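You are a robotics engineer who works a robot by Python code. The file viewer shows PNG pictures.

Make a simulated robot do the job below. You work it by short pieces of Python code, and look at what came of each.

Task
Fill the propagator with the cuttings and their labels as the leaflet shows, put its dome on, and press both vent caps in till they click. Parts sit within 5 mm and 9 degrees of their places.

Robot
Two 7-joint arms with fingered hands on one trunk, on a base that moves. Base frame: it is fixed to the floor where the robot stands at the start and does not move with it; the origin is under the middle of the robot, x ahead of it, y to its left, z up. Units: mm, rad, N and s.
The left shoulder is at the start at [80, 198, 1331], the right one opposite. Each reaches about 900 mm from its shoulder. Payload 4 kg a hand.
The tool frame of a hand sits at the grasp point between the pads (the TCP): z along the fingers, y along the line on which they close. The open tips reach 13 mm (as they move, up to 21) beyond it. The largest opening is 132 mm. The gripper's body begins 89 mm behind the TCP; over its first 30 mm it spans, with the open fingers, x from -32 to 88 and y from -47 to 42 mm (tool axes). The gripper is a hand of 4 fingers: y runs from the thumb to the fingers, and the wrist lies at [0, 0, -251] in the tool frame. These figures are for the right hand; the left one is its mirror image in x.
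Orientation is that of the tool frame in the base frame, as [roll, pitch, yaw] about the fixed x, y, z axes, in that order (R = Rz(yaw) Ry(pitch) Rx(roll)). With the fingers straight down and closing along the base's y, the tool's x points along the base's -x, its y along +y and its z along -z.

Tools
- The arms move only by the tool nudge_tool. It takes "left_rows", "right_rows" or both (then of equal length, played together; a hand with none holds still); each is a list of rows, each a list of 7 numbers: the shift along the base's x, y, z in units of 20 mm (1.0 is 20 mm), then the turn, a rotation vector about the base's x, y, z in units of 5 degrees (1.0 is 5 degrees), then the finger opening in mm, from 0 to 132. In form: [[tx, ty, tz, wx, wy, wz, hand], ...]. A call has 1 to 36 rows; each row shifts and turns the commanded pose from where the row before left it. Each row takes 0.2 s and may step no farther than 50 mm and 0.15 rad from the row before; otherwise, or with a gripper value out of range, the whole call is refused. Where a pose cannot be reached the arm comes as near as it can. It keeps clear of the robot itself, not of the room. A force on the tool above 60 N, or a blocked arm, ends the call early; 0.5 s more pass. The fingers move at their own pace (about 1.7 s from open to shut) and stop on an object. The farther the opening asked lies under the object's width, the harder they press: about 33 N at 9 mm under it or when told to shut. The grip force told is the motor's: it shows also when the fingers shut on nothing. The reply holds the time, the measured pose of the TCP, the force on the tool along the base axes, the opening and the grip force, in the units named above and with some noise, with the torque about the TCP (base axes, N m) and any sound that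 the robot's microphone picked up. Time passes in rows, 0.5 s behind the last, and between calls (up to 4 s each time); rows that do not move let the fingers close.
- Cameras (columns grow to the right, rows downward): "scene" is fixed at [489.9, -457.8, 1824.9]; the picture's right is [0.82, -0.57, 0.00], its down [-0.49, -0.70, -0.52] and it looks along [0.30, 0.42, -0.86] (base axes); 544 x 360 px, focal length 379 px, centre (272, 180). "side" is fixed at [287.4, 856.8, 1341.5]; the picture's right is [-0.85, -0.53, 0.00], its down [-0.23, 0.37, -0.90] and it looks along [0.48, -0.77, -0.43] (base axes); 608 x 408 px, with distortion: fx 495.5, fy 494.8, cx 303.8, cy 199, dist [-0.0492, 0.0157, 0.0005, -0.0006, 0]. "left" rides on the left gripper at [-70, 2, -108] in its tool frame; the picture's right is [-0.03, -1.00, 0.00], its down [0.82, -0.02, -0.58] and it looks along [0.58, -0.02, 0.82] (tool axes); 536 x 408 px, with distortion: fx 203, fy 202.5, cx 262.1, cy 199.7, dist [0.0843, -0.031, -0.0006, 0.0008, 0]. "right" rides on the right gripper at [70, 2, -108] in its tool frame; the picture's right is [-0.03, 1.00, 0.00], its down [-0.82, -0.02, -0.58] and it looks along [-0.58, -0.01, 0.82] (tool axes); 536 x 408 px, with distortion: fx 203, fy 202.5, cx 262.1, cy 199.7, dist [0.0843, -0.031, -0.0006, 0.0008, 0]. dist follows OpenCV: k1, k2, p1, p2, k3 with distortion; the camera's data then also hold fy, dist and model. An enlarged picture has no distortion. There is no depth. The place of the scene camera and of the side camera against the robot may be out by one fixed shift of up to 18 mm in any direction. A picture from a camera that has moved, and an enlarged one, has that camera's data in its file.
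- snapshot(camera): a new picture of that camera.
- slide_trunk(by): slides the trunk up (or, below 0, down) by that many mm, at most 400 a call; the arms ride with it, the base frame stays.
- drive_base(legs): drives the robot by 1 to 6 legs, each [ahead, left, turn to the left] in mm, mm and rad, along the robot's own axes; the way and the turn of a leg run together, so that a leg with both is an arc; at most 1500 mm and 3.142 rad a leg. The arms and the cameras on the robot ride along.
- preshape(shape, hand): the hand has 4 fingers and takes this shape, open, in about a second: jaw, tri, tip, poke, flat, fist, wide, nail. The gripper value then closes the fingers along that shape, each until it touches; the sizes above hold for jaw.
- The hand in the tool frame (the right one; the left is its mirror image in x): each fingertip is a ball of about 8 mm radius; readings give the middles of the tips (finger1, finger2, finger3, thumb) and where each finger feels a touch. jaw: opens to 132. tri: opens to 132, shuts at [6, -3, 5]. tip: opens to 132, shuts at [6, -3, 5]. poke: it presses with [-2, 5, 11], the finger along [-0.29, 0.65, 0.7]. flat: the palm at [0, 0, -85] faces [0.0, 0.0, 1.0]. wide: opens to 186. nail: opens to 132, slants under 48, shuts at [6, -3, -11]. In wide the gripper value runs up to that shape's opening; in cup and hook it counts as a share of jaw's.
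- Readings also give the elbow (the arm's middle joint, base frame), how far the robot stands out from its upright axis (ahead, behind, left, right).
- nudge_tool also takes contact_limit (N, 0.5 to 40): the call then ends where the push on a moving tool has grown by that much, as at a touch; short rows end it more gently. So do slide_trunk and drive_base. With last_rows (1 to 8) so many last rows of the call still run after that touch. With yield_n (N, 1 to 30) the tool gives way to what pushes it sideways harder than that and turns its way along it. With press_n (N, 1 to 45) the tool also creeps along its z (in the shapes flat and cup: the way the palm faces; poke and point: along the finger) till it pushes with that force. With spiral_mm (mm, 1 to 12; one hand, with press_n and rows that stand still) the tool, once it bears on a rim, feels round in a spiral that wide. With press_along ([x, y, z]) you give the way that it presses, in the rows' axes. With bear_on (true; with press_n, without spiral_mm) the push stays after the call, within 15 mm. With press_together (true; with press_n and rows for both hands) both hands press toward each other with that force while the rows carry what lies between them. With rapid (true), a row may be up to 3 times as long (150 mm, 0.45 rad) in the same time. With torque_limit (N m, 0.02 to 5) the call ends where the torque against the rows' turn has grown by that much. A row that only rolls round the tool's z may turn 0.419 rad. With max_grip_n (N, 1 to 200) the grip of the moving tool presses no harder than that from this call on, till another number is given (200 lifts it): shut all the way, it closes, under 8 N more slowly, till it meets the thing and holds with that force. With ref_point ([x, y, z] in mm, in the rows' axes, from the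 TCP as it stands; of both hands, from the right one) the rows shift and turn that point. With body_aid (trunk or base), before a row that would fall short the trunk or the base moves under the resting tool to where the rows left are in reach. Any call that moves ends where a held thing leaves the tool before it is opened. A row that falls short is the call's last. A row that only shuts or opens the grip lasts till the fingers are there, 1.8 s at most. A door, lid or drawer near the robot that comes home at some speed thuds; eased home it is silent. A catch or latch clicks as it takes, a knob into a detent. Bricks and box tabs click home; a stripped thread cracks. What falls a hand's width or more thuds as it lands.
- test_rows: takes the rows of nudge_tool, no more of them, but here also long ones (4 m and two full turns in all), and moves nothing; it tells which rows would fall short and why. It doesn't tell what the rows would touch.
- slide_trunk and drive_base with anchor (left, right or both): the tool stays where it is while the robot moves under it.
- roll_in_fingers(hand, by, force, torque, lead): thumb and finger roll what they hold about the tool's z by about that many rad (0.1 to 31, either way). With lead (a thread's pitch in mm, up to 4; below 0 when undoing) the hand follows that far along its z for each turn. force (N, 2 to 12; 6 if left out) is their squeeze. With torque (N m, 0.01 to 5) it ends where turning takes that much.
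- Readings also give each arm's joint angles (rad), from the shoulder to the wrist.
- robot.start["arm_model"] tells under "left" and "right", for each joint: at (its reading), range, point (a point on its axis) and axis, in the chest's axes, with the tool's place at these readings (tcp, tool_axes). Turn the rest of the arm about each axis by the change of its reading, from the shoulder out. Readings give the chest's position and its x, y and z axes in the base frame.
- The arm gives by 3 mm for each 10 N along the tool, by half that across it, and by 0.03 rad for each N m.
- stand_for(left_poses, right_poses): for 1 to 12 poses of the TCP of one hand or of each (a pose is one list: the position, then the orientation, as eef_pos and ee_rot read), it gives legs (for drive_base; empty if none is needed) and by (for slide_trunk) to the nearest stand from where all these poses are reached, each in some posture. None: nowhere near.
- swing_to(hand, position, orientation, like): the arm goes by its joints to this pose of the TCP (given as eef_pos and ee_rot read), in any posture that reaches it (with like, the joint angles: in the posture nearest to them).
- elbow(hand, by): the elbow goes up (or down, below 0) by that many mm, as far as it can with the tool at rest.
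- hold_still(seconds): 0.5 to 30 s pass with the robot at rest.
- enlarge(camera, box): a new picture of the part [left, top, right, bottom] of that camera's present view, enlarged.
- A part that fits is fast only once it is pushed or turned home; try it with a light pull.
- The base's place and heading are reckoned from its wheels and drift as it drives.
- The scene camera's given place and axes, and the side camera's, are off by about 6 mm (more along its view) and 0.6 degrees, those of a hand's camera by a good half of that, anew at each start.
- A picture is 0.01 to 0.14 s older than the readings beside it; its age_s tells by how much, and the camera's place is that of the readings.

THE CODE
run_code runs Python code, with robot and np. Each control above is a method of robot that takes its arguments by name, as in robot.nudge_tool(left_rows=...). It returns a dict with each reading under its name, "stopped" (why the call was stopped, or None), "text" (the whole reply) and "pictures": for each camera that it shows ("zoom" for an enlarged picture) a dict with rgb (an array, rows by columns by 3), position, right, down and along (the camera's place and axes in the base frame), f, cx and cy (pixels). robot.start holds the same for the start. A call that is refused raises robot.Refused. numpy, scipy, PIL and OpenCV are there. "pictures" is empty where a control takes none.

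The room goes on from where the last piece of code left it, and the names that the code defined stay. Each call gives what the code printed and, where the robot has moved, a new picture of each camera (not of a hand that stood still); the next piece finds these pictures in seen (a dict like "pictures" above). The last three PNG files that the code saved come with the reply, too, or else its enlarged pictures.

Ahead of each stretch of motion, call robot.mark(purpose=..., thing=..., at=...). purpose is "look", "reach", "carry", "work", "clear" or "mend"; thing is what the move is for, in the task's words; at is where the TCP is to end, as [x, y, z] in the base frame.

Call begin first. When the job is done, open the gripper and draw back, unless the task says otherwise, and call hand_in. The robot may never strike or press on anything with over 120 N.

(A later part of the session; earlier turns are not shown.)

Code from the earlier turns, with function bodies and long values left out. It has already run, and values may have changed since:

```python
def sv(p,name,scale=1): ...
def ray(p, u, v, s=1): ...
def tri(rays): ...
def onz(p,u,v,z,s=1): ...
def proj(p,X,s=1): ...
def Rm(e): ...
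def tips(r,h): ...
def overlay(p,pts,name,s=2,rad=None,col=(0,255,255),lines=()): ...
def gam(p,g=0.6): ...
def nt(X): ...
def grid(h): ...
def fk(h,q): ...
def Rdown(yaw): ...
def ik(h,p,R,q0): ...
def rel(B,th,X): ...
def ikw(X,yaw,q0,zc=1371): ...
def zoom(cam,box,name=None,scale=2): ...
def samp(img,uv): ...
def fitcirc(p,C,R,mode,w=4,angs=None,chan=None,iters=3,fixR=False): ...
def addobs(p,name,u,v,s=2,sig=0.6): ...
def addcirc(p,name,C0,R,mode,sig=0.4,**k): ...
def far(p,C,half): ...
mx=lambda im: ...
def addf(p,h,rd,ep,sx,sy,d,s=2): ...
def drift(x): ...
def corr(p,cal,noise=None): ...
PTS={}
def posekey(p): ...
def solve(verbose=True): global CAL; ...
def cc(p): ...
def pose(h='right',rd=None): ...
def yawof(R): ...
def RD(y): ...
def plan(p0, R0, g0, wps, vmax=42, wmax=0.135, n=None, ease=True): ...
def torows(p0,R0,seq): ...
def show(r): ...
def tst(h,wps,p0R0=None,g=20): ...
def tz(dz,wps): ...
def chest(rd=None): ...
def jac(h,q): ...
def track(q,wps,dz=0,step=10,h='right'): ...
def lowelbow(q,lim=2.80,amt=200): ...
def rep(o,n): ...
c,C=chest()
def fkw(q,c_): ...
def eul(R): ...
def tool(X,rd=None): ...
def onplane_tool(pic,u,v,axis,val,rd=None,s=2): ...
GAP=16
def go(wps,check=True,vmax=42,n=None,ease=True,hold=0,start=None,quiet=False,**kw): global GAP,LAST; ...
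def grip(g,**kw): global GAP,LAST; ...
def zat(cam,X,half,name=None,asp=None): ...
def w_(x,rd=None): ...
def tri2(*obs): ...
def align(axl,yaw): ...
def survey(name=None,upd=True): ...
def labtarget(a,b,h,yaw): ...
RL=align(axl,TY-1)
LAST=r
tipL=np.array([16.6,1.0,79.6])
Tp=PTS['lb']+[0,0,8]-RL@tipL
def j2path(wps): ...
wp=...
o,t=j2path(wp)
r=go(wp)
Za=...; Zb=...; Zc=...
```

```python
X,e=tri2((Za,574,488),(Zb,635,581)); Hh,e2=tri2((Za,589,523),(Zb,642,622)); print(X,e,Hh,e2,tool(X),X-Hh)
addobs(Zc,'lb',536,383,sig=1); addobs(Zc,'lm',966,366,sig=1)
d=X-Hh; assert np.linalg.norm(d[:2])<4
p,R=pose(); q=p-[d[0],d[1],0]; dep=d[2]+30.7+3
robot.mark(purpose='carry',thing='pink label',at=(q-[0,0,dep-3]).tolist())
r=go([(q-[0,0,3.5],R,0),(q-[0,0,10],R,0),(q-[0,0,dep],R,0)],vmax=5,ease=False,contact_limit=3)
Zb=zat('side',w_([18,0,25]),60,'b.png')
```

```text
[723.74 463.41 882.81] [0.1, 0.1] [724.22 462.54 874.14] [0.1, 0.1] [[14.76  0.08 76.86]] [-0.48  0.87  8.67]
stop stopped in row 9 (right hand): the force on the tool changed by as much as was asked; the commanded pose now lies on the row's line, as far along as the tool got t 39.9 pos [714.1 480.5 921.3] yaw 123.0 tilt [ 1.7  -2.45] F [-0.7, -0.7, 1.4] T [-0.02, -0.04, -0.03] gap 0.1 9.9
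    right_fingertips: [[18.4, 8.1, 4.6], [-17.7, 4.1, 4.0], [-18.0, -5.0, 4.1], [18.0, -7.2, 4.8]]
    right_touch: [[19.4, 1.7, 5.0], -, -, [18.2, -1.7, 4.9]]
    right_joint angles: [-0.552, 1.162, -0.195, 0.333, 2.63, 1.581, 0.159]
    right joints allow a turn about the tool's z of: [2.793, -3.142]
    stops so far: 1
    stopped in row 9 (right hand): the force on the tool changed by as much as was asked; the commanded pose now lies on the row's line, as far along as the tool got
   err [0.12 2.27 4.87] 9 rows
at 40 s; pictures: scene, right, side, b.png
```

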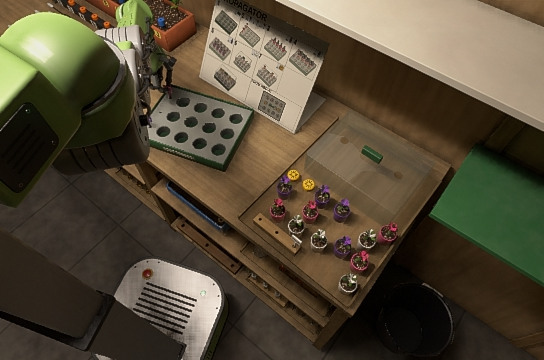

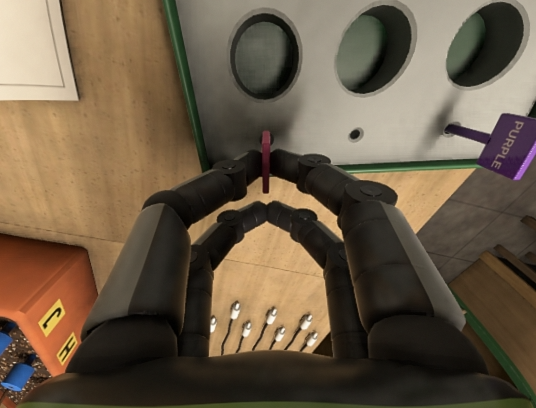

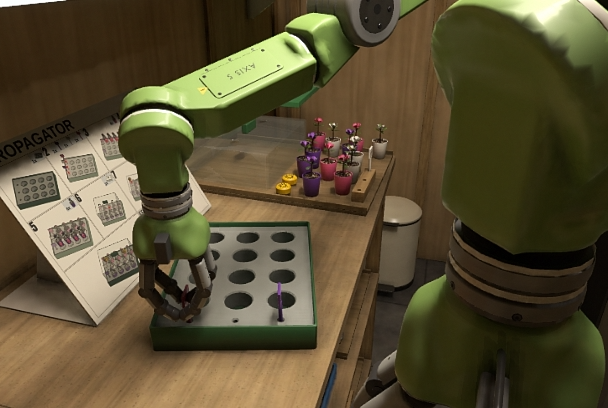

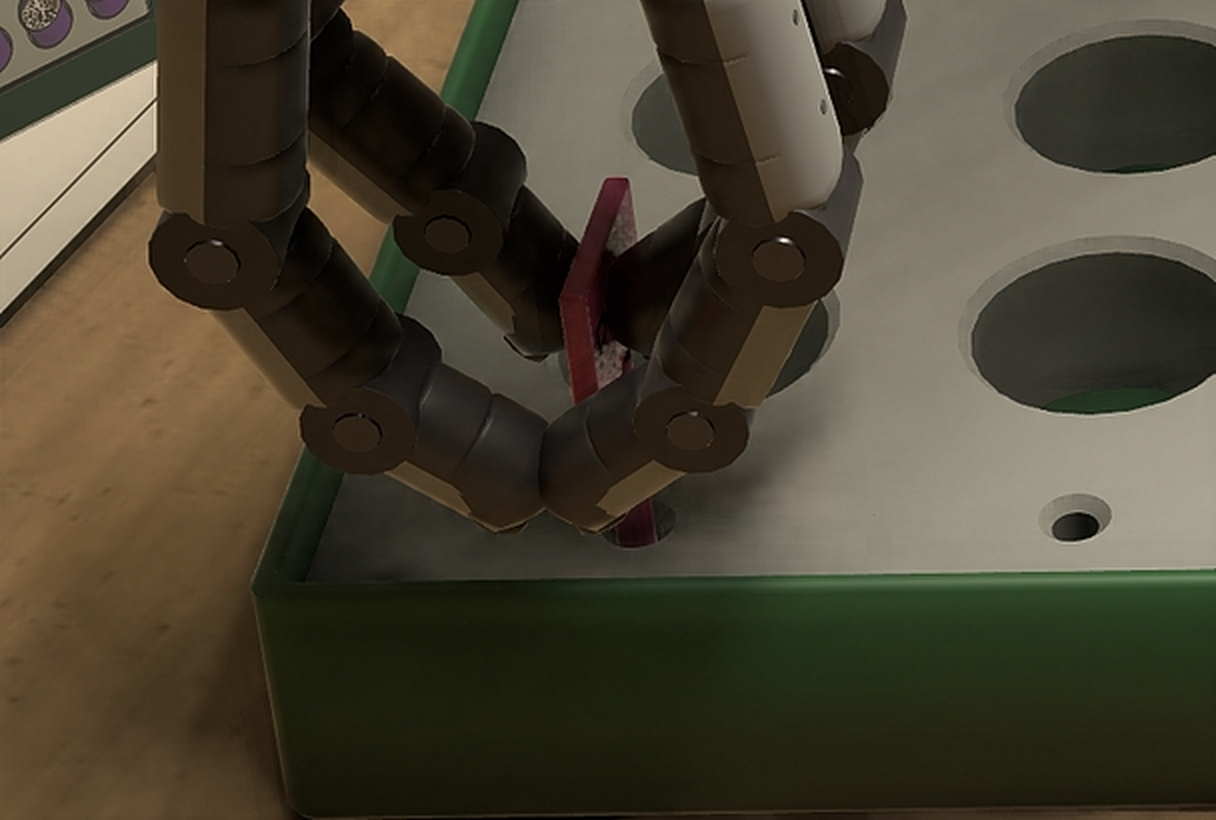

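```python
Z=survey()
robot.mark(purpose='clear',thing='pink label',at=(pose()[0]+[0,0,30]).tolist())
grip(16)
T3=labtarget('tW1','tW2','hW',123.5); print(T3)
robot.mark(purpose='reach',thing='white label',at=T3.tolist())
p,R=pose()
wp=[(p+[0,0,26],R,16),([730,400,972],123.5,16),([775,150,980],123.5,16),([795,-40,980],123.5,16),([775,-140,975],123.5,16),([*T3[:2],958],123.5,15)]
o,t=j2path(wp); print(t); [print(x) for x in o]
```

```text
survey {'P1': (1.1, 0.96), 'V1': (0.1, 0.85), 'V2': (0.1, 0.98), 'V3': (0.5, 0.96), 'P2': (0.1, 0.94), 'W1': (0.1, 1.0), 'W2': (0.1, 0.94), 'V4': (0.3, 0.84), 'W3': (0.1, 0.98), 'P3': (0.3, 0.95), 'P4': (0.1, 0.98), 'W4': (0.1, 1.0)}
stop None t 41.5 pos [713.8 480.3 921.3] yaw 122.9 tilt [ 1.56 -2.47] F [-1.0, 0.3, 0.6] T [0.05, 0.0, -0.03] gap 16.2 0.2
    right_mean force: [0.05, -0.22, 0.12]
    right_fingertips: [[17.2, 16.2, 5.1], [-18.0, 15.4, 5.5], [-18.4, -16.2, 4.5], [17.7, -16.0, 5.5]]
    right_joint angles: [-0.552, 1.161, -0.195, 0.335, 2.63, 1.581, 0.159]
    right joints allow a turn about the tool's z of: [2.793, -3.142]
    stops so far: 1
[ 744.14 -180.55  928.22]
every row is in reach
([714.0, 480.0, 942.0], np.float64(-0.53), np.float64(0.86), np.float64(1.81))
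([719.0, 457.0, 962.0], np.float64(-0.51), np.float64(0.66), np.float64(2.01))
([727.0, 418.0, 970.0], np.float64(-0.47), np.float64(0.45), np.float64(2.16))
([734.0, 377.0, 973.0], np.float64(-0.42), np.float64(0.27), np.float64(2.27))
([742.0, 337.0, 976.0], np.float64(-0.36), np.float64(0.12), np.float64(2.34))
([750.0, 297.0, 977.0], np.float64(-0.3), np.float64(-0.02), np.float64(2.4))
([758.0, 257.0, 979.0], np.float64(-0.23), np.float64(-0.15), np.float64(2.44))
([765.0, 216.0, 979.0], np.float64(-0.15), np.float64(-0.27), np.float64(2.46))
([771.0, 176.0, 980.0], np.float64(-0.06), np.float64(-0.38), np.float64(2.47))
([777.0, 135.0, 980.0], np.float64(0.04), np.float64(-0.48), np.float64(2.48))
([783.0, 94.0, 980.0], np.float64(0.15), np.float64(-0.55), np.float64(2.47))
([788.0, 53.0, 980.0], np.float64(0.27), np.float64(-0.62), np.float64(2.46))
([793.0, 13.0, 980.0], np.float64(0.4), np.float64(-0.66), np.float64(2.44))
([795.0, -28.0, 980.0], np.float64(0.53), np.float64(-0.7), np.float64(2.42))
([793.0, -69.0, 980.0], np.float64(0.66), np.float64(-0.73), np.float64(2.41))
([785.0, -110.0, 978.0], np.float64(0.79), np.float64(-0.76), np.float64(2.38))
([771.0, -148.0, 973.0], np.float64(0.93), np.float64(-0.78), np.float64(2.35))
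([754.0, -171.0, 964.0], np.float64(1.02), np.float64(-0.82), np.float64(2.3))
([744.0, -181.0, 958.0], np.float64(1.06), np.float64(-0.83), np.float64(2.28))
at 42 s; pictures: scene, right, side, 188_zoom.png
```

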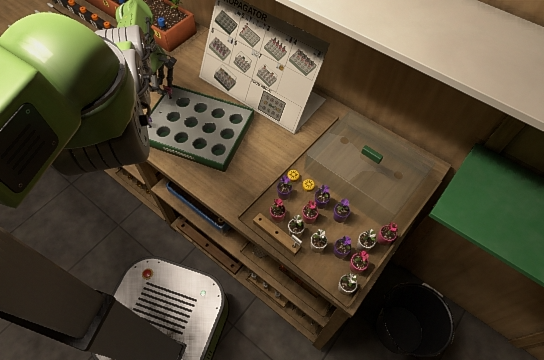

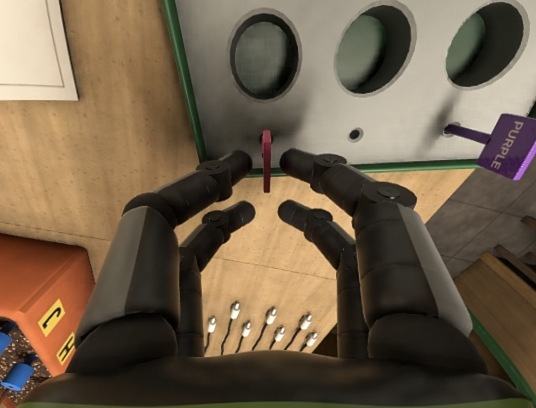

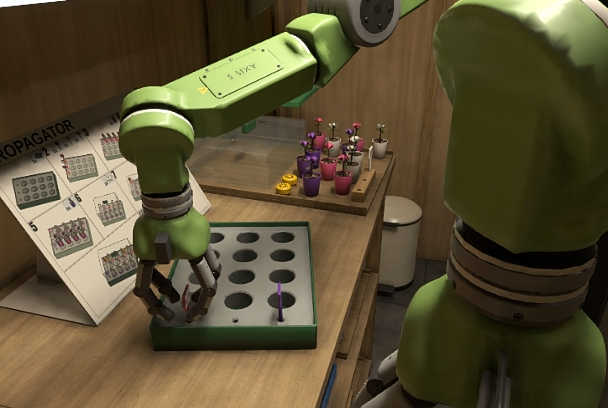

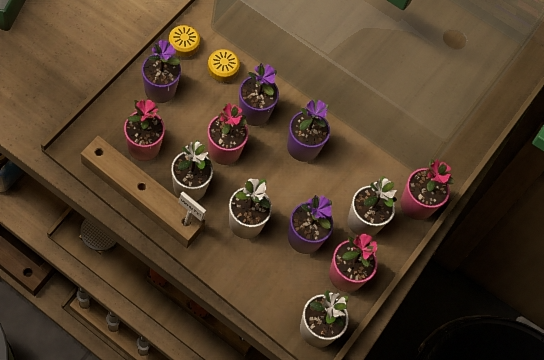

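```python
robot.mark(purpose='clear',thing='pink label',at=[720,455,978])
p,R=pose()
go([(p+[0,0,26],R,16),([720,455,978],123.5,16)],vmax=25)
def swingplan(pt,yaw,lim=2.78):
    global C
    qn=np.array(LAST['right_joint angles']); c,C=chest()
    o=track(qn,[([820,60,990],yaw),(pt,yaw)],step=25); ql=lowelbow(o[-1][1],lim=lim)
    P=np.array([fkw(qn+(ql-qn)*f,c)[0] for f in np.linspace(0,1,11)]); return ql,P
ql,P=swingplan([*T3[:2],975],123.5); print(ql); print(P.round(0).tolist())
```

```text
stop None t 43.0 pos [720.  455.  979.7] yaw 123.4 tilt [ 0.14 -0.05] F [0.9, 0.0, 0.3] T [0.0, 0.03, -0.02] gap 16.5 0.0
    right_fingertips: [[17.2, 16.2, 5.1], [-18.0, 15.4, 5.5], [-18.4, -16.2, 4.5], [17.7, -16.0, 5.5]]
    right_joint angles: [-0.508, 0.747, 0.066, 0.934, 2.382, 2.171, -0.197]
    right joints allow a turn about the tool's z of: [3.142, -2.967]
    stops so far: 1
   err [0.  0.  1.7] 5 rows
[ 1.06 -0.48  0.71  1.81  1.92  2.78 -2.23]
[[718.0, 454.0, 979.0], [785.0, 390.0, 966.0], [836.0, 317.0, 956.0], [870.0, 239.0, 949.0], [888.0, 160.0, 944.0], [891.0, 84.0, 942.0], [879.0, 13.0, 943.0], [856.0, -51.0, 947.0], [824.0, -104.0, 953.0], [786.0, -148.0, 963.0], [744.0, -181.0, 975.0]]
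at 43 s; pictures: scene, right, side
```

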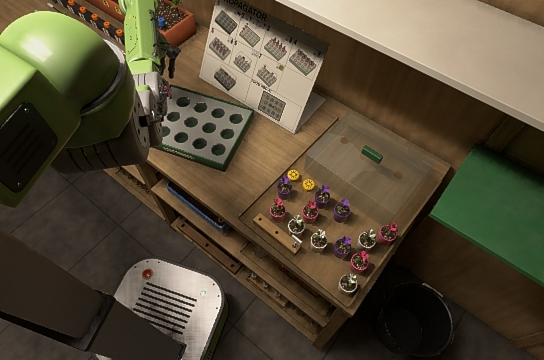

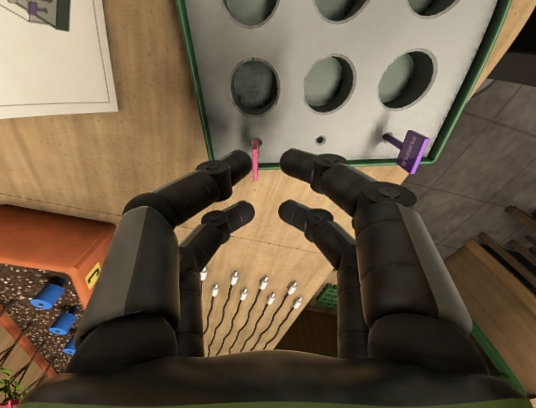

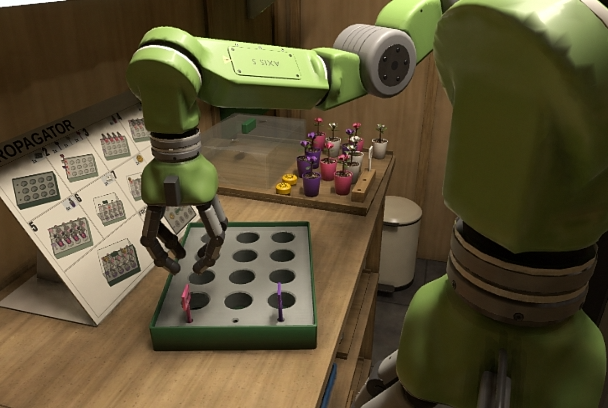

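```python
wp=[([760,200,980],123.5,16),([785,-20,978],123.5,16),([770,-130,974],123.5,16),([*T3[:2],958],123.5,15)]
o,t=j2path(wp); print(t); [print(x) for x in o]
```

```text
every row is in reach
([723.0, 436.0, 980.0], np.float64(-0.48), np.float64(0.67), np.float64(2.25))
([729.0, 402.0, 980.0], np.float64(-0.45), np.float64(0.53), np.float64(2.37))
([736.0, 363.0, 980.0], np.float64(-0.4), np.float64(0.39), np.float64(2.49))
([742.0, 324.0, 980.0], np.float64(-0.35), np.float64(0.26), np.float64(2.58))
([748.0, 285.0, 980.0], np.float64(-0.28), np.float64(0.13), np.float64(2.66))
([754.0, 246.0, 980.0], np.float64(-0.22), np.float64(0.01), np.float64(2.72))
([759.0, 207.0, 980.0], np.float64(-0.14), np.float64(-0.1), np.float64(2.75))
([765.0, 168.0, 980.0], np.float64(-0.05), np.float64(-0.2), np.float64(2.77))
([770.0, 129.0, 980.0], np.float64(0.05), np.float64(-0.29), np.float64(2.77))
([776.0, 90.0, 979.0], np.float64(0.16), np.float64(-0.36), np.float64(2.76))
([781.0, 50.0, 979.0], np.float64(0.27), np.float64(-0.41), np.float64(2.74))
([784.0, 11.0, 978.0], np.float64(0.4), np.float64(-0.46), np.float64(2.72))
([785.0, -29.0, 978.0], np.float64(0.52), np.float64(-0.49), np.float64(2.7))
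([782.0, -68.0, 977.0], np.float64(0.66), np.float64(-0.53), np.float64(2.67))
([775.0, -107.0, 975.0], np.float64(0.79), np.float64(-0.55), np.float64(2.64))
([765.0, -145.0, 971.0], np.float64(0.92), np.float64(-0.56), np.float64(2.61))
([751.0, -170.0, 963.0], np.float64(1.02), np.float64(-0.57), np.float64(2.56))
([744.0, -181.0, 958.0], np.float64(1.06), np.float64(-0.58), np.float64(2.53))
at 43 s; pictures: scene, side
```

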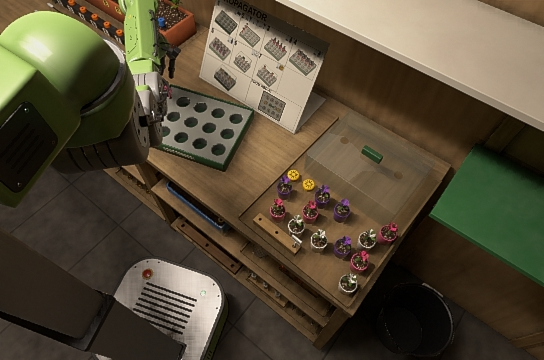

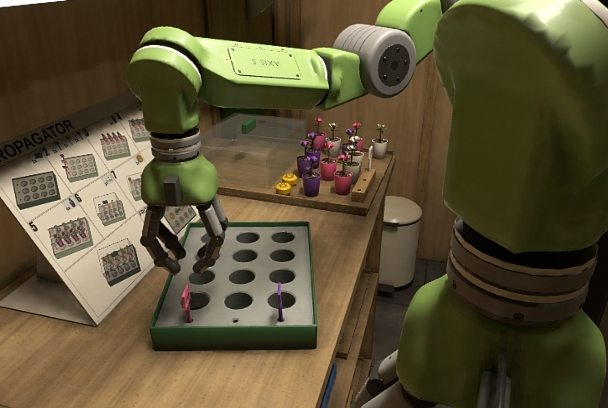

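```python
robot.mark(purpose='reach',thing='white label',at=T3.tolist())
r=go([([760,200,982],123.5,16),([785,-20,982],123.5,16),([766,-130,978],123.5,16),([*T3[:2],964],123.5,15)])
Zc=zoom('right',[150,50,380,250],'c.png')
print([proj(cc(Zc),PTS[k],2) for k in ['tW1','tW2','hW','hP']])
```

```text
stop None t 47.6 pos [ 743.7 -180.9  963.2] yaw 123.4 tilt [ 0.09 -0.08] F [-0.9, 1.6, 0.3] T [-0.01, -0.01, 0.02] gap 16.2 0.0
    right_fingertips: [[18.1, 15.0, 4.6], [-18.0, 15.4, 5.5], [-18.4, -16.2, 4.5], [17.7, -16.0, 5.5]]
    right_joint angles: [1.061, -0.628, 0.925, 1.644, 2.14, 2.524, -2.009]
    right joints allow a turn about the tool's z of: [5.236, -1.222]
    stops so far: 1
   err [-0.44 -0.35 -0.8 ] 18 rows
[array([[517.9 , 460.11]]), array([[570.55, 295.03]]), array([[536.77, 305.08]]), array([[464.77, 524.86]])]
at 48 s; pictures: scene, right, side, c.png
```

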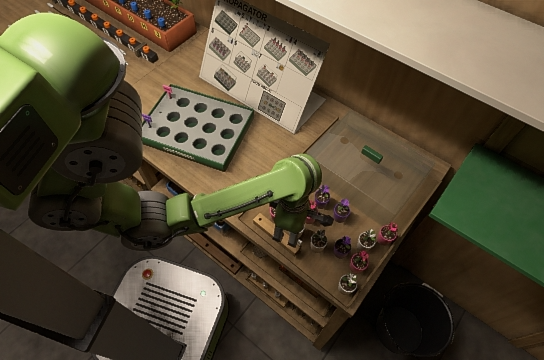

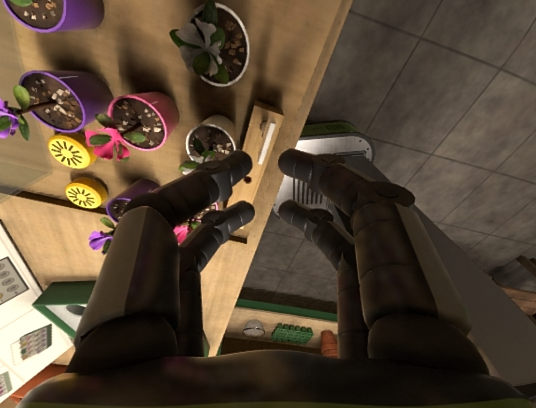

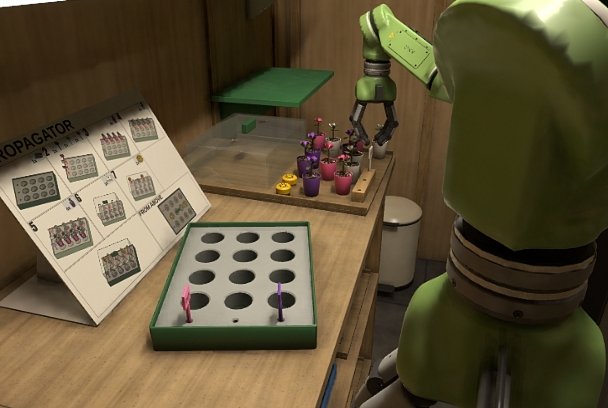

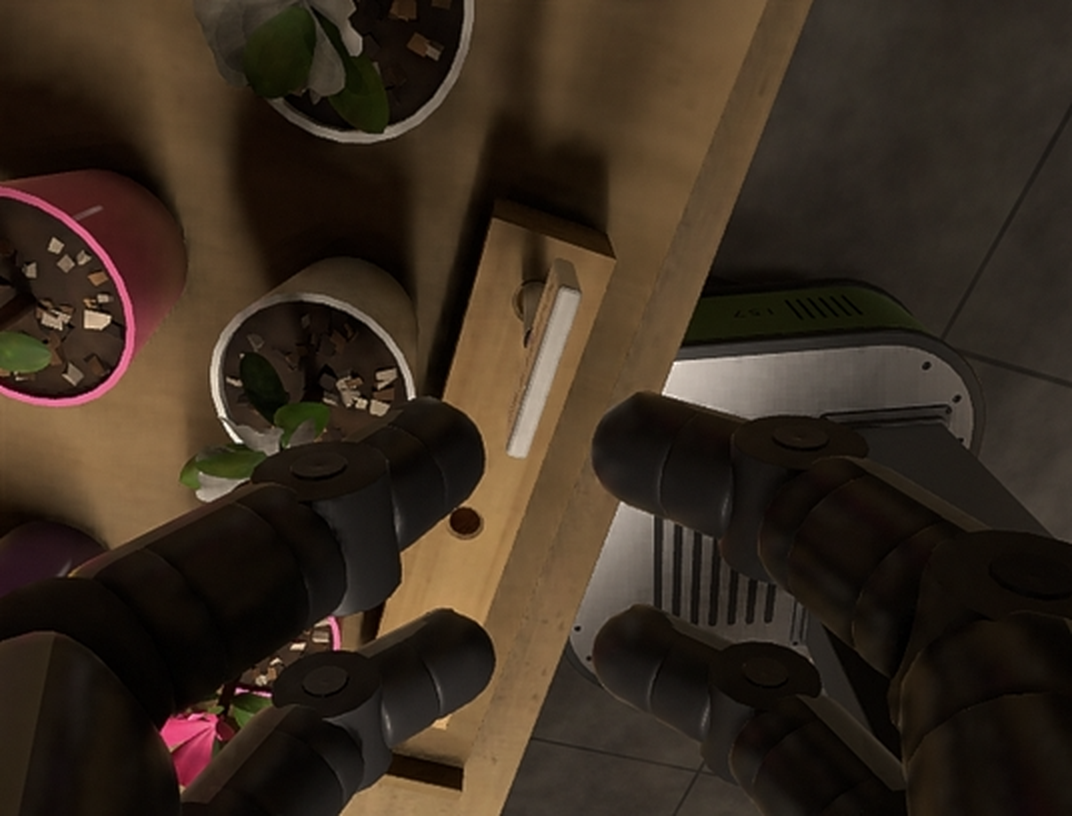

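```python
a=tool(onz(cc(Zc),518,453,PTS['tW1'][2],2))[0]; b=tool(onz(cc(Zc),569,294,PTS['tW2'][2],2))[0]; m=(a+b)/2; print(m,tool(PTS['W1']))
T3=w_([m[0]-0.6-18.2+0.8,m[1]+0.2,0]); T3[2]=928.6; print(T3)
robot.mark(purpose='reach',thing='white label',at=T3.tolist())
go([(T3+[0,0,18],123.5,12),(T3,123.5,12)],vmax=14)
r=grip(0,max_grip_n=10)
assert r['right_grip_force']>5 and 'right_touch' in r['text']
robot.mark(purpose='carry',thing='white label',at=[659,443,922])
p,R=pose()
go([(p+[0.3,-1.2,24],123.5,0),(p+[-2,8,34],123.5,0)],vmax=14)
Za=zat('scene',w_([18,0,35]),65,'a.png'); Zb=zat('side',w_([18,0,35]),65,'b.png'); Zc=zoom('right',[190,60,340,200],'c.png')
```

```text
[19.37 -0.32 31.02] [[  2.41 -47.64  66.75]]
[ 744.55 -181.98  928.6 ]
stop None t 49.1 pos [ 747.  -181.2  938.4] yaw 123.6 tilt [ 0.98 -0.59] F [-1.1, 1.1, 20.4] T [-0.24, -0.16, 0.03] gap 13.2 0.2
    right_fingertips: [[17.8, 2.4, -1.7], [-18.1, 14.0, 4.5], [-18.6, -14.0, 4.7], [18.5, -14.5, 4.9]]
    right_touch: [[14.1, -1.5, 5.5], -, -, -]
    right_joint angles: [1.056, -0.567, 0.796, 1.658, 2.241, 2.382, -1.901]
    right joints allow a turn about the tool's z of: [5.061, -1.222]
    stops so far: 1
   err [2.45 0.78 9.8 ] 5 rows
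stop None t 50.0 pos [ 749.  -181.9  935.8] yaw 123.6 tilt [ 1.06 -0.6 ] F [-1.8, -0.7, 19.7] T [-0.25, -0.27, -0.01] gap 4.6 0.0
    right_mean force: [-0.91, 0.25, 20.24]
    right_fingertips: [[18.1, -2.0, -2.6], [-18.7, 7.0, 5.8], [-18.5, -7.1, 6.2], [18.2, -13.5, 7.0]]
    right_touch: [[15.5, -5.2, 4.3], -, -, [15.5, -7.7, 3.9]]
    right_joint angles: [1.058, -0.564, 0.789, 1.658, 2.248, 2.375, -1.895]
    right joints allow a turn about the tool's z of: [5.061, -1.222]
    stops so far: 1
Traceback (most recent call last):
  File "code50", line 7, in <module>
    assert r['right_grip_force']>5 and 'right_touch' in r['text']
           ^^^^^^^^^^^^^^^^^^^^^^^^^^^^^^^^^^^^^^^^^^^^^^^^^^^^^^
AssertionError
at 50 s; pictures: scene, right, side
```

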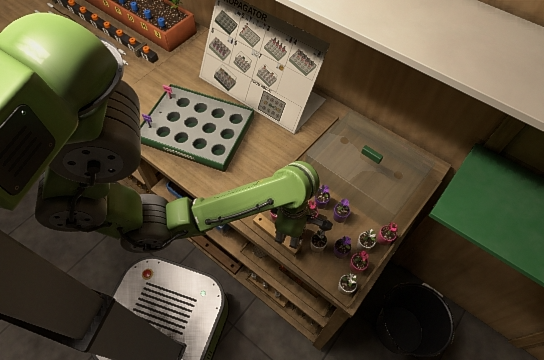

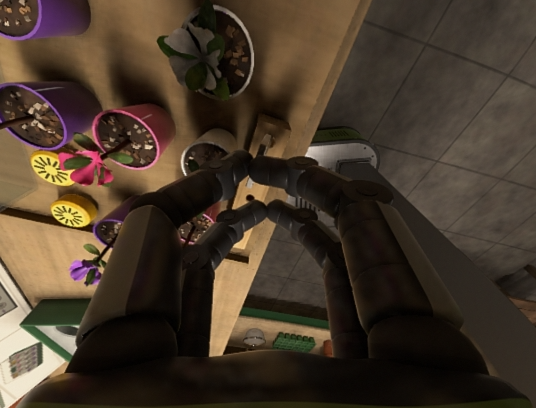

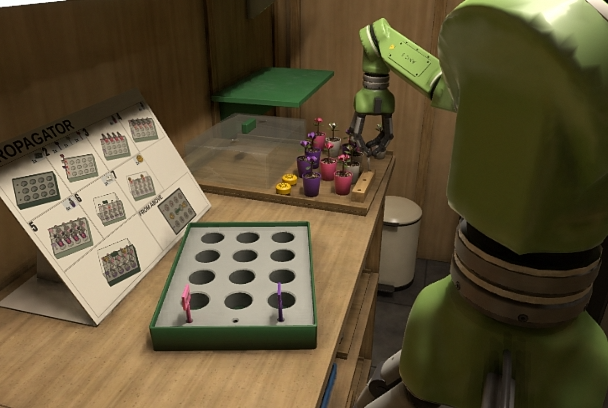

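```python
Zb=zat('side',w_([18,0,20]),50,'a.png')
robot.mark(purpose='mend',thing='white label',at=[744.5,-182,953])
rows=[[0,0,0.5,0,0,0,12],[0,0,0.5,0,0,0,19],[0,0,0.25,0,0,0,19]]
r=robot.nudge_tool(right_rows=rows); LAST=r; GAP=19; show(r)
Zb=zat('side',w_([18,0,35]),50,'b.png'); Zc=zoom('right',[190,70,340,210],'c.png')
```

```text
stop None t 51.0 pos [ 744.4 -181.8  954.1] yaw 123.4 tilt [ 0.09 -0.08] F [0.1, 0.1, -0.2] T [0.0, -0.03, 0.0] gap 20.2 0.0
    right_fingertips: [[18.4, 22.3, 6.0], [-18.1, 16.6, 5.4], [-17.9, -16.8, 5.1], [18.1, -17.0, 4.9]]
    right_joint angles: [1.061, -0.6, 0.876, 1.644, 2.176, 2.477, -1.972]
    right joints allow a turn about the tool's z of: [5.236, -1.222]
    stops so far: 1
at 51 s; pictures: scene, right, side, a.png, b.png, c.png
```

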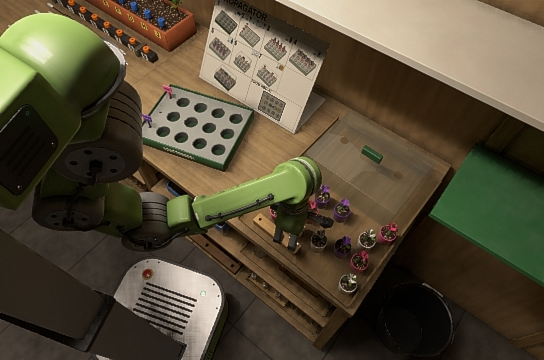

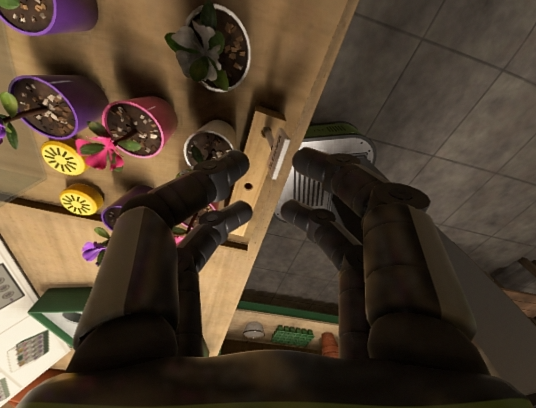

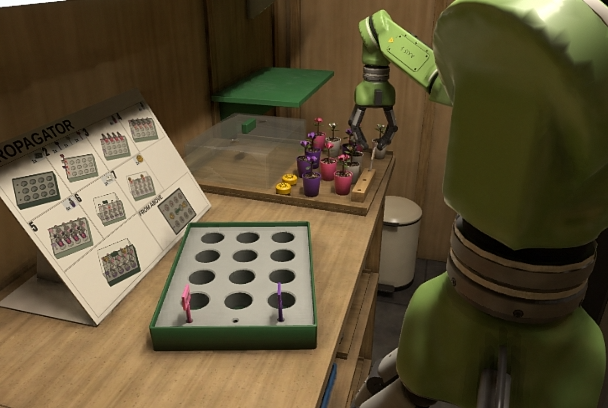

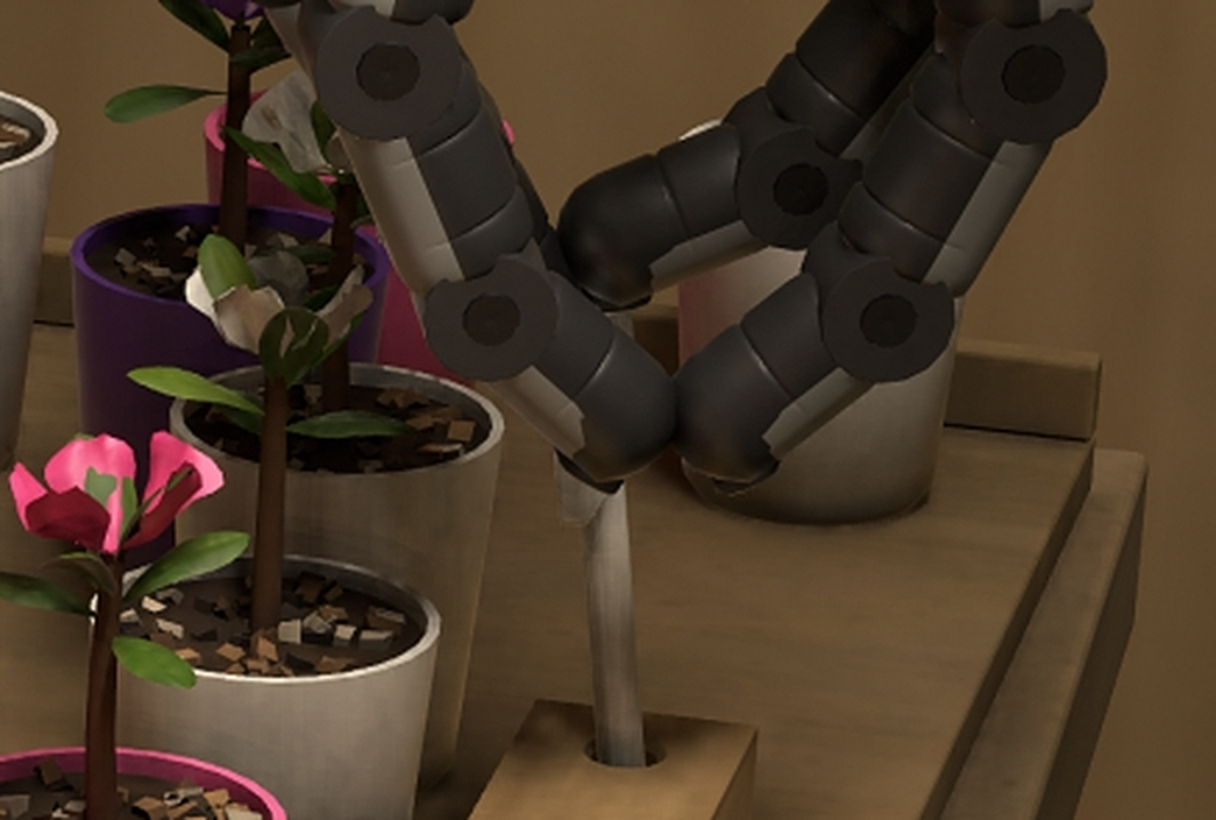

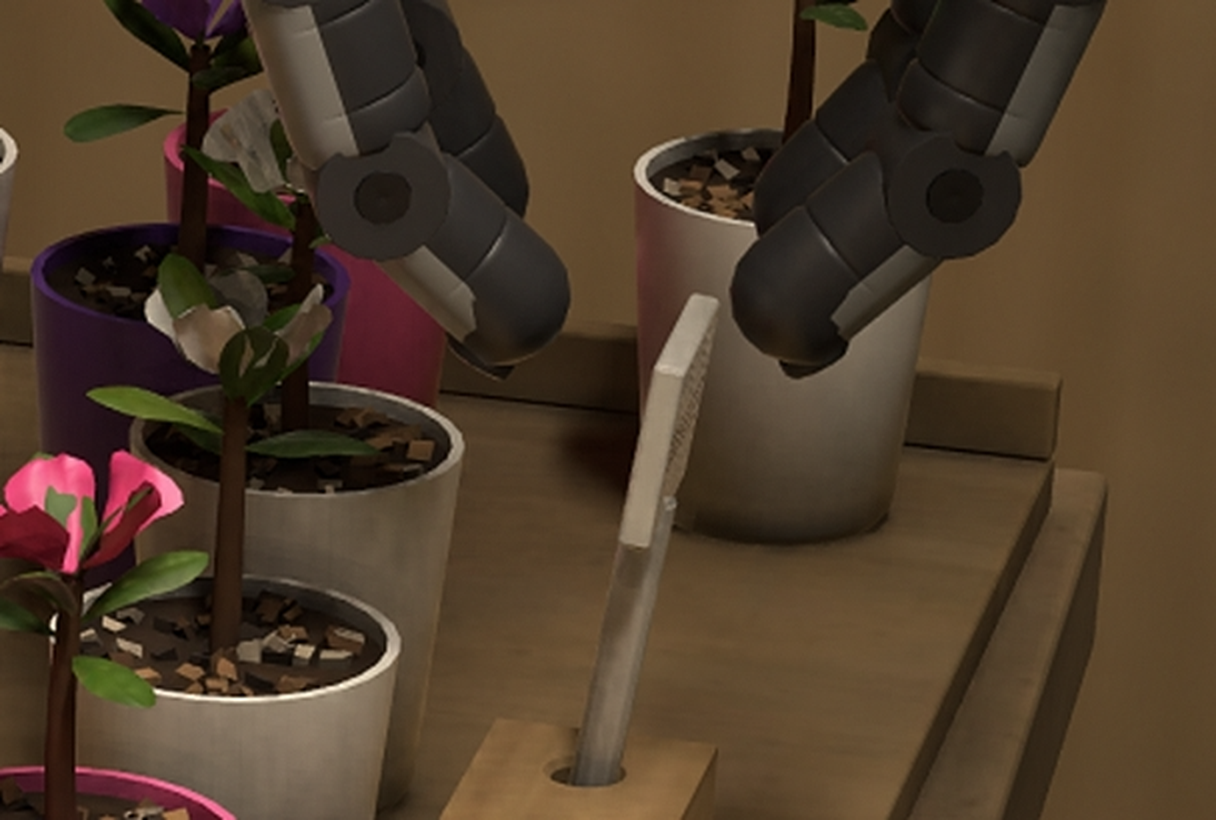

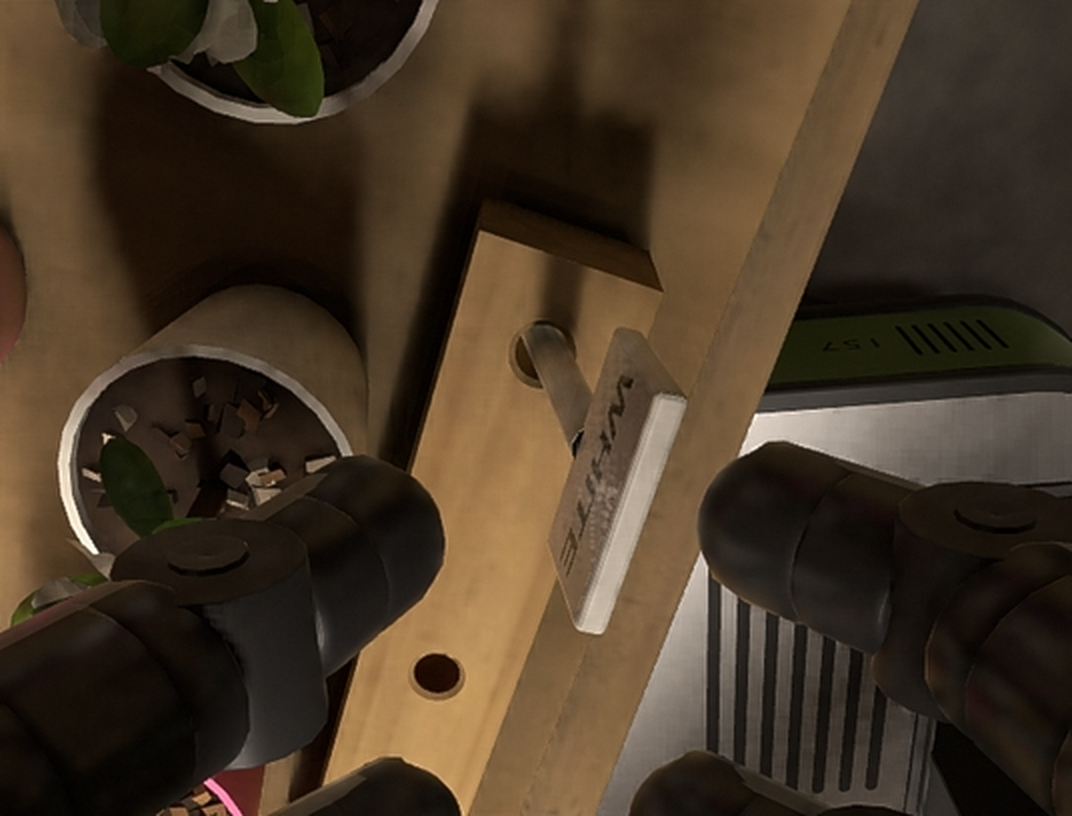

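```python
a,e=tri2((Zb,669,369),(Zc,592,626)); b,e2=tri2((Zb,704,300),(Zc,673,400)); m=tool((a+b)/2)[0]; hw=tool(onz(cc(Zc),543,353,PTS['hW'][2],2))[0]; print(tool([a,b]),e,e2,m,hw)
m=(tool(onz(cc(Zc),592,626,932.3,2))[0]+tool(onz(cc(Zc),673,400,932.0,2))[0])/2; print(m)
Tq=w_([m[0]-18.2+0.8,m[1]-1.0,0]); Tq[2]=928.6
Tu=w_([m[0]-18.2+0.8,hw[1]+0.5,0]); Tu[2]=928.6; print(Tq,Tu)
robot.mark(purpose='mend',thing='white label',at=Tu.tolist())
r=go([(Tq+[0,0,17],123.5,23),(Tq,123.5,23)],vmax=7,contact_limit=3)
Zc=zoom('right',[190,70,340,210],'c.png')
```

```text
[[-0.32  3.86 22.71]
 [26.41 12.18 23.58]] [0.3, 0.3] [0.3, 0.3] [13.05  8.02 23.14] [13.98 -1.14 80.84]
[13.6   7.66 21.97]
[ 736.75 -182.3   928.6 ] [ 742.84 -178.28  928.6 ]
stop None t 52.8 pos [ 737.6 -182.8  927.5] yaw 123.4 tilt [-0.04 -0.1 ] F [-0.4, -0.5, 0.5] T [0.0, -0.02, 0.02] gap 22.8 0.1
    right_fingertips: [[17.9, 19.0, 4.8], [-18.2, 19.5, 5.3], [-17.9, -19.3, 4.7], [18.1, -19.5, 4.3]]
    right_joint angles: [1.075, -0.581, 0.778, 1.663, 2.26, 2.361, -1.904]
    right joints allow a turn about the tool's z of: [5.061, -1.222]
    stops so far: 1
   err [ 0.85 -0.5  -1.1 ] 6 rows
at 53 s; pictures: scene, right, side, c.png
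```

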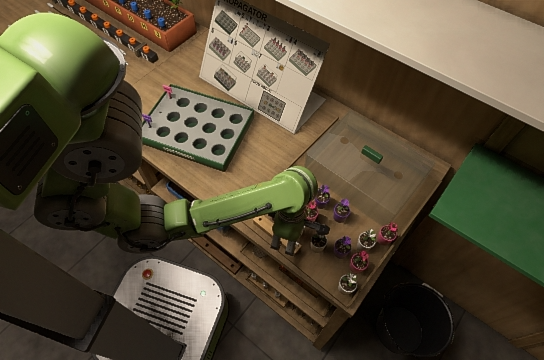

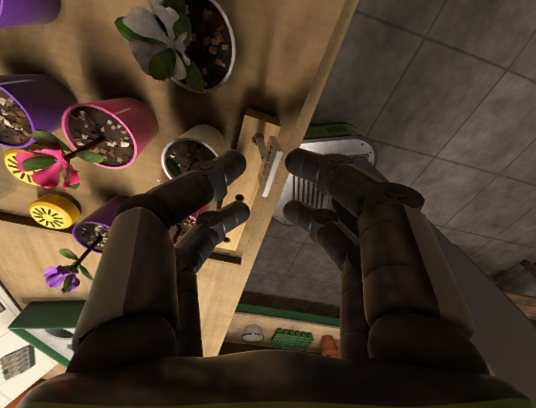

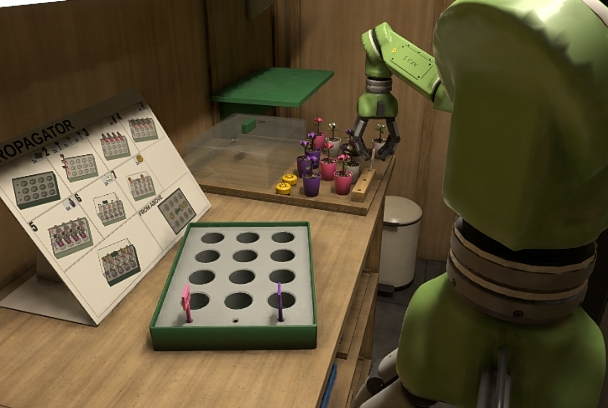

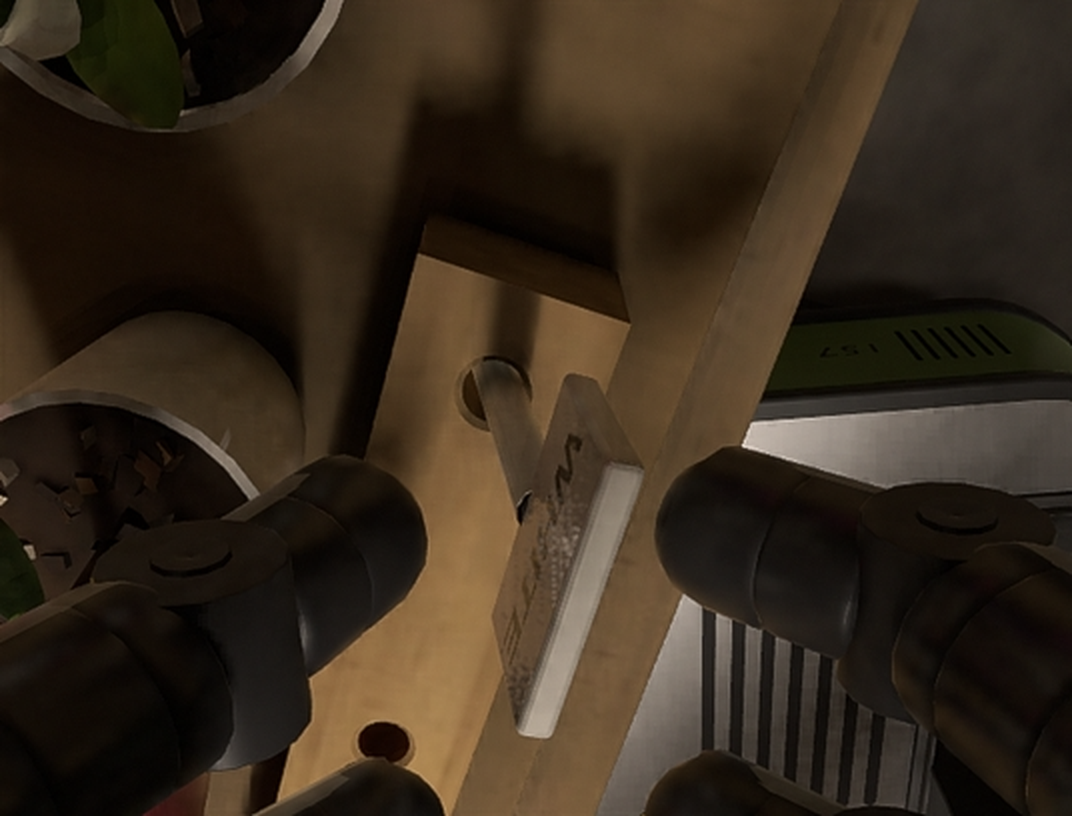

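```python
p,R=pose(); d=(Tu-Tq)/20
r=robot.nudge_tool(right_rows=[[d[0]/2,d[1]/2,0.02,0,0,0,14],[d[0]/2,d[1]/2,0.02,0,0,0,7],[0,0,0,0,0,0,0]],max_grip_n=10); LAST=r; GAP=0; show(r)
assert r['right_grip_force']>5 and abs(r['right_contact_force'][2])<3
robot.mark(purpose='carry',thing='white label',at=[659,443,922])
p,R=pose()
go([(p+[0,0,24],123.5,0),(p+[-2,8,34],123.5,0)],vmax=14)
Za=zat('scene',w_([18,0,35]),65,'a.png'); Zb=zat('side',w_([18,0,35]),65,'b.png'); Zc=zoom('right',[190,60,340,200],'c.png')
```

```text
stop None t 54.5 pos [ 743.5 -178.8  929.6] yaw 123.4 tilt [ 0.06 -0.03] F [-0.1, -0.3, 0.4] T [0.0, 0.02, 0.03] gap 2.0 2.7
    right_fingertips: [[17.6, 6.4, 4.6], [-17.6, 5.5, 4.9], [-18.0, -6.4, 4.6], [17.4, -7.6, 5.4]]
    right_touch: [[18.9, 2.5, 5.1], -, -, [18.1, -1.5, 4.4]]
    right_joint angles: [1.054, -0.571, 0.778, 1.655, 2.255, 2.368, -1.888]
    right joints allow a turn about the tool's z of: [5.061, -1.222]
    stops so far: 1
Traceback (most recent call last):
  File "code53", line 4, in <module>
    assert r['right_grip_force']>5 and abs(r['right_contact_force'][2])<3
           ^^^^^^^^^^^^^^^^^^^^^^^^^^^^^^^^^^^^^^^^^^^^^^^^^^^^^^^^^^^^^^
AssertionError
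at 54 s; pictures: scene, right, side
```

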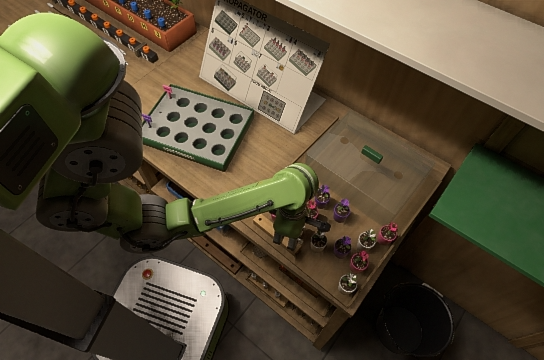

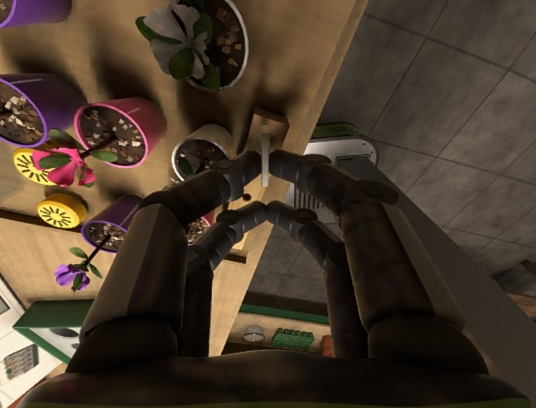

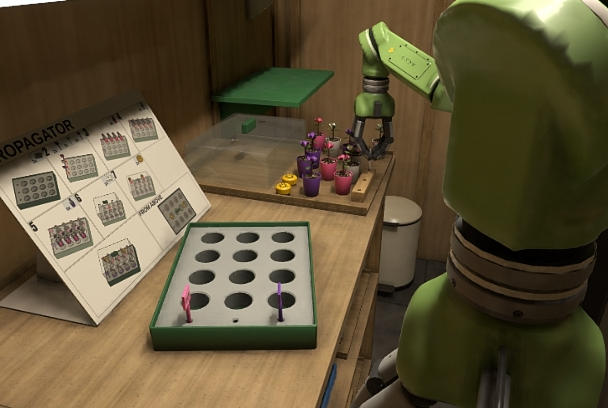

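```python
robot.mark(purpose='carry',thing='white label',at=[659,443,922])
p,R=pose()
go([(p+[0,0,24],123.5,0),(p+[-2,8,33],123.5,0)],vmax=12)
Za=zat('scene',w_([18,0,35]),65,'a.png'); Zb=zat('side',w_([18,0,35]),65,'b.png'); Zc=zoom('right',[190,60,340,200],'c.png')
```

```text
stop None t 55.8 pos [ 741.3 -170.1  961.9] yaw 123.5 tilt [-0.33  0.13] F [-0.7, -0.3, 0.2] T [0.04, -0.04, -0.02] gap 1.2 9.6
    right_fingertips: [[17.6, 6.4, 4.6], [-17.6, 5.3, 4.2], [-18.0, -6.4, 4.6], [17.4, -7.6, 5.4]]
    right_touch: [[17.8, 1.7, 5.0], -, -, [18.2, -1.4, 4.0]]
    right_joint angles: [1.026, -0.637, 0.915, 1.656, 2.14, 2.525, -1.976]
    right joints allow a turn about the tool's z of: [5.236, -1.222]
    stops so far: 1
   err [-0.2  0.7 -0.7] 5 rows
at 56 s; pictures: scene, right, side, a.png, b.png, c.png
```

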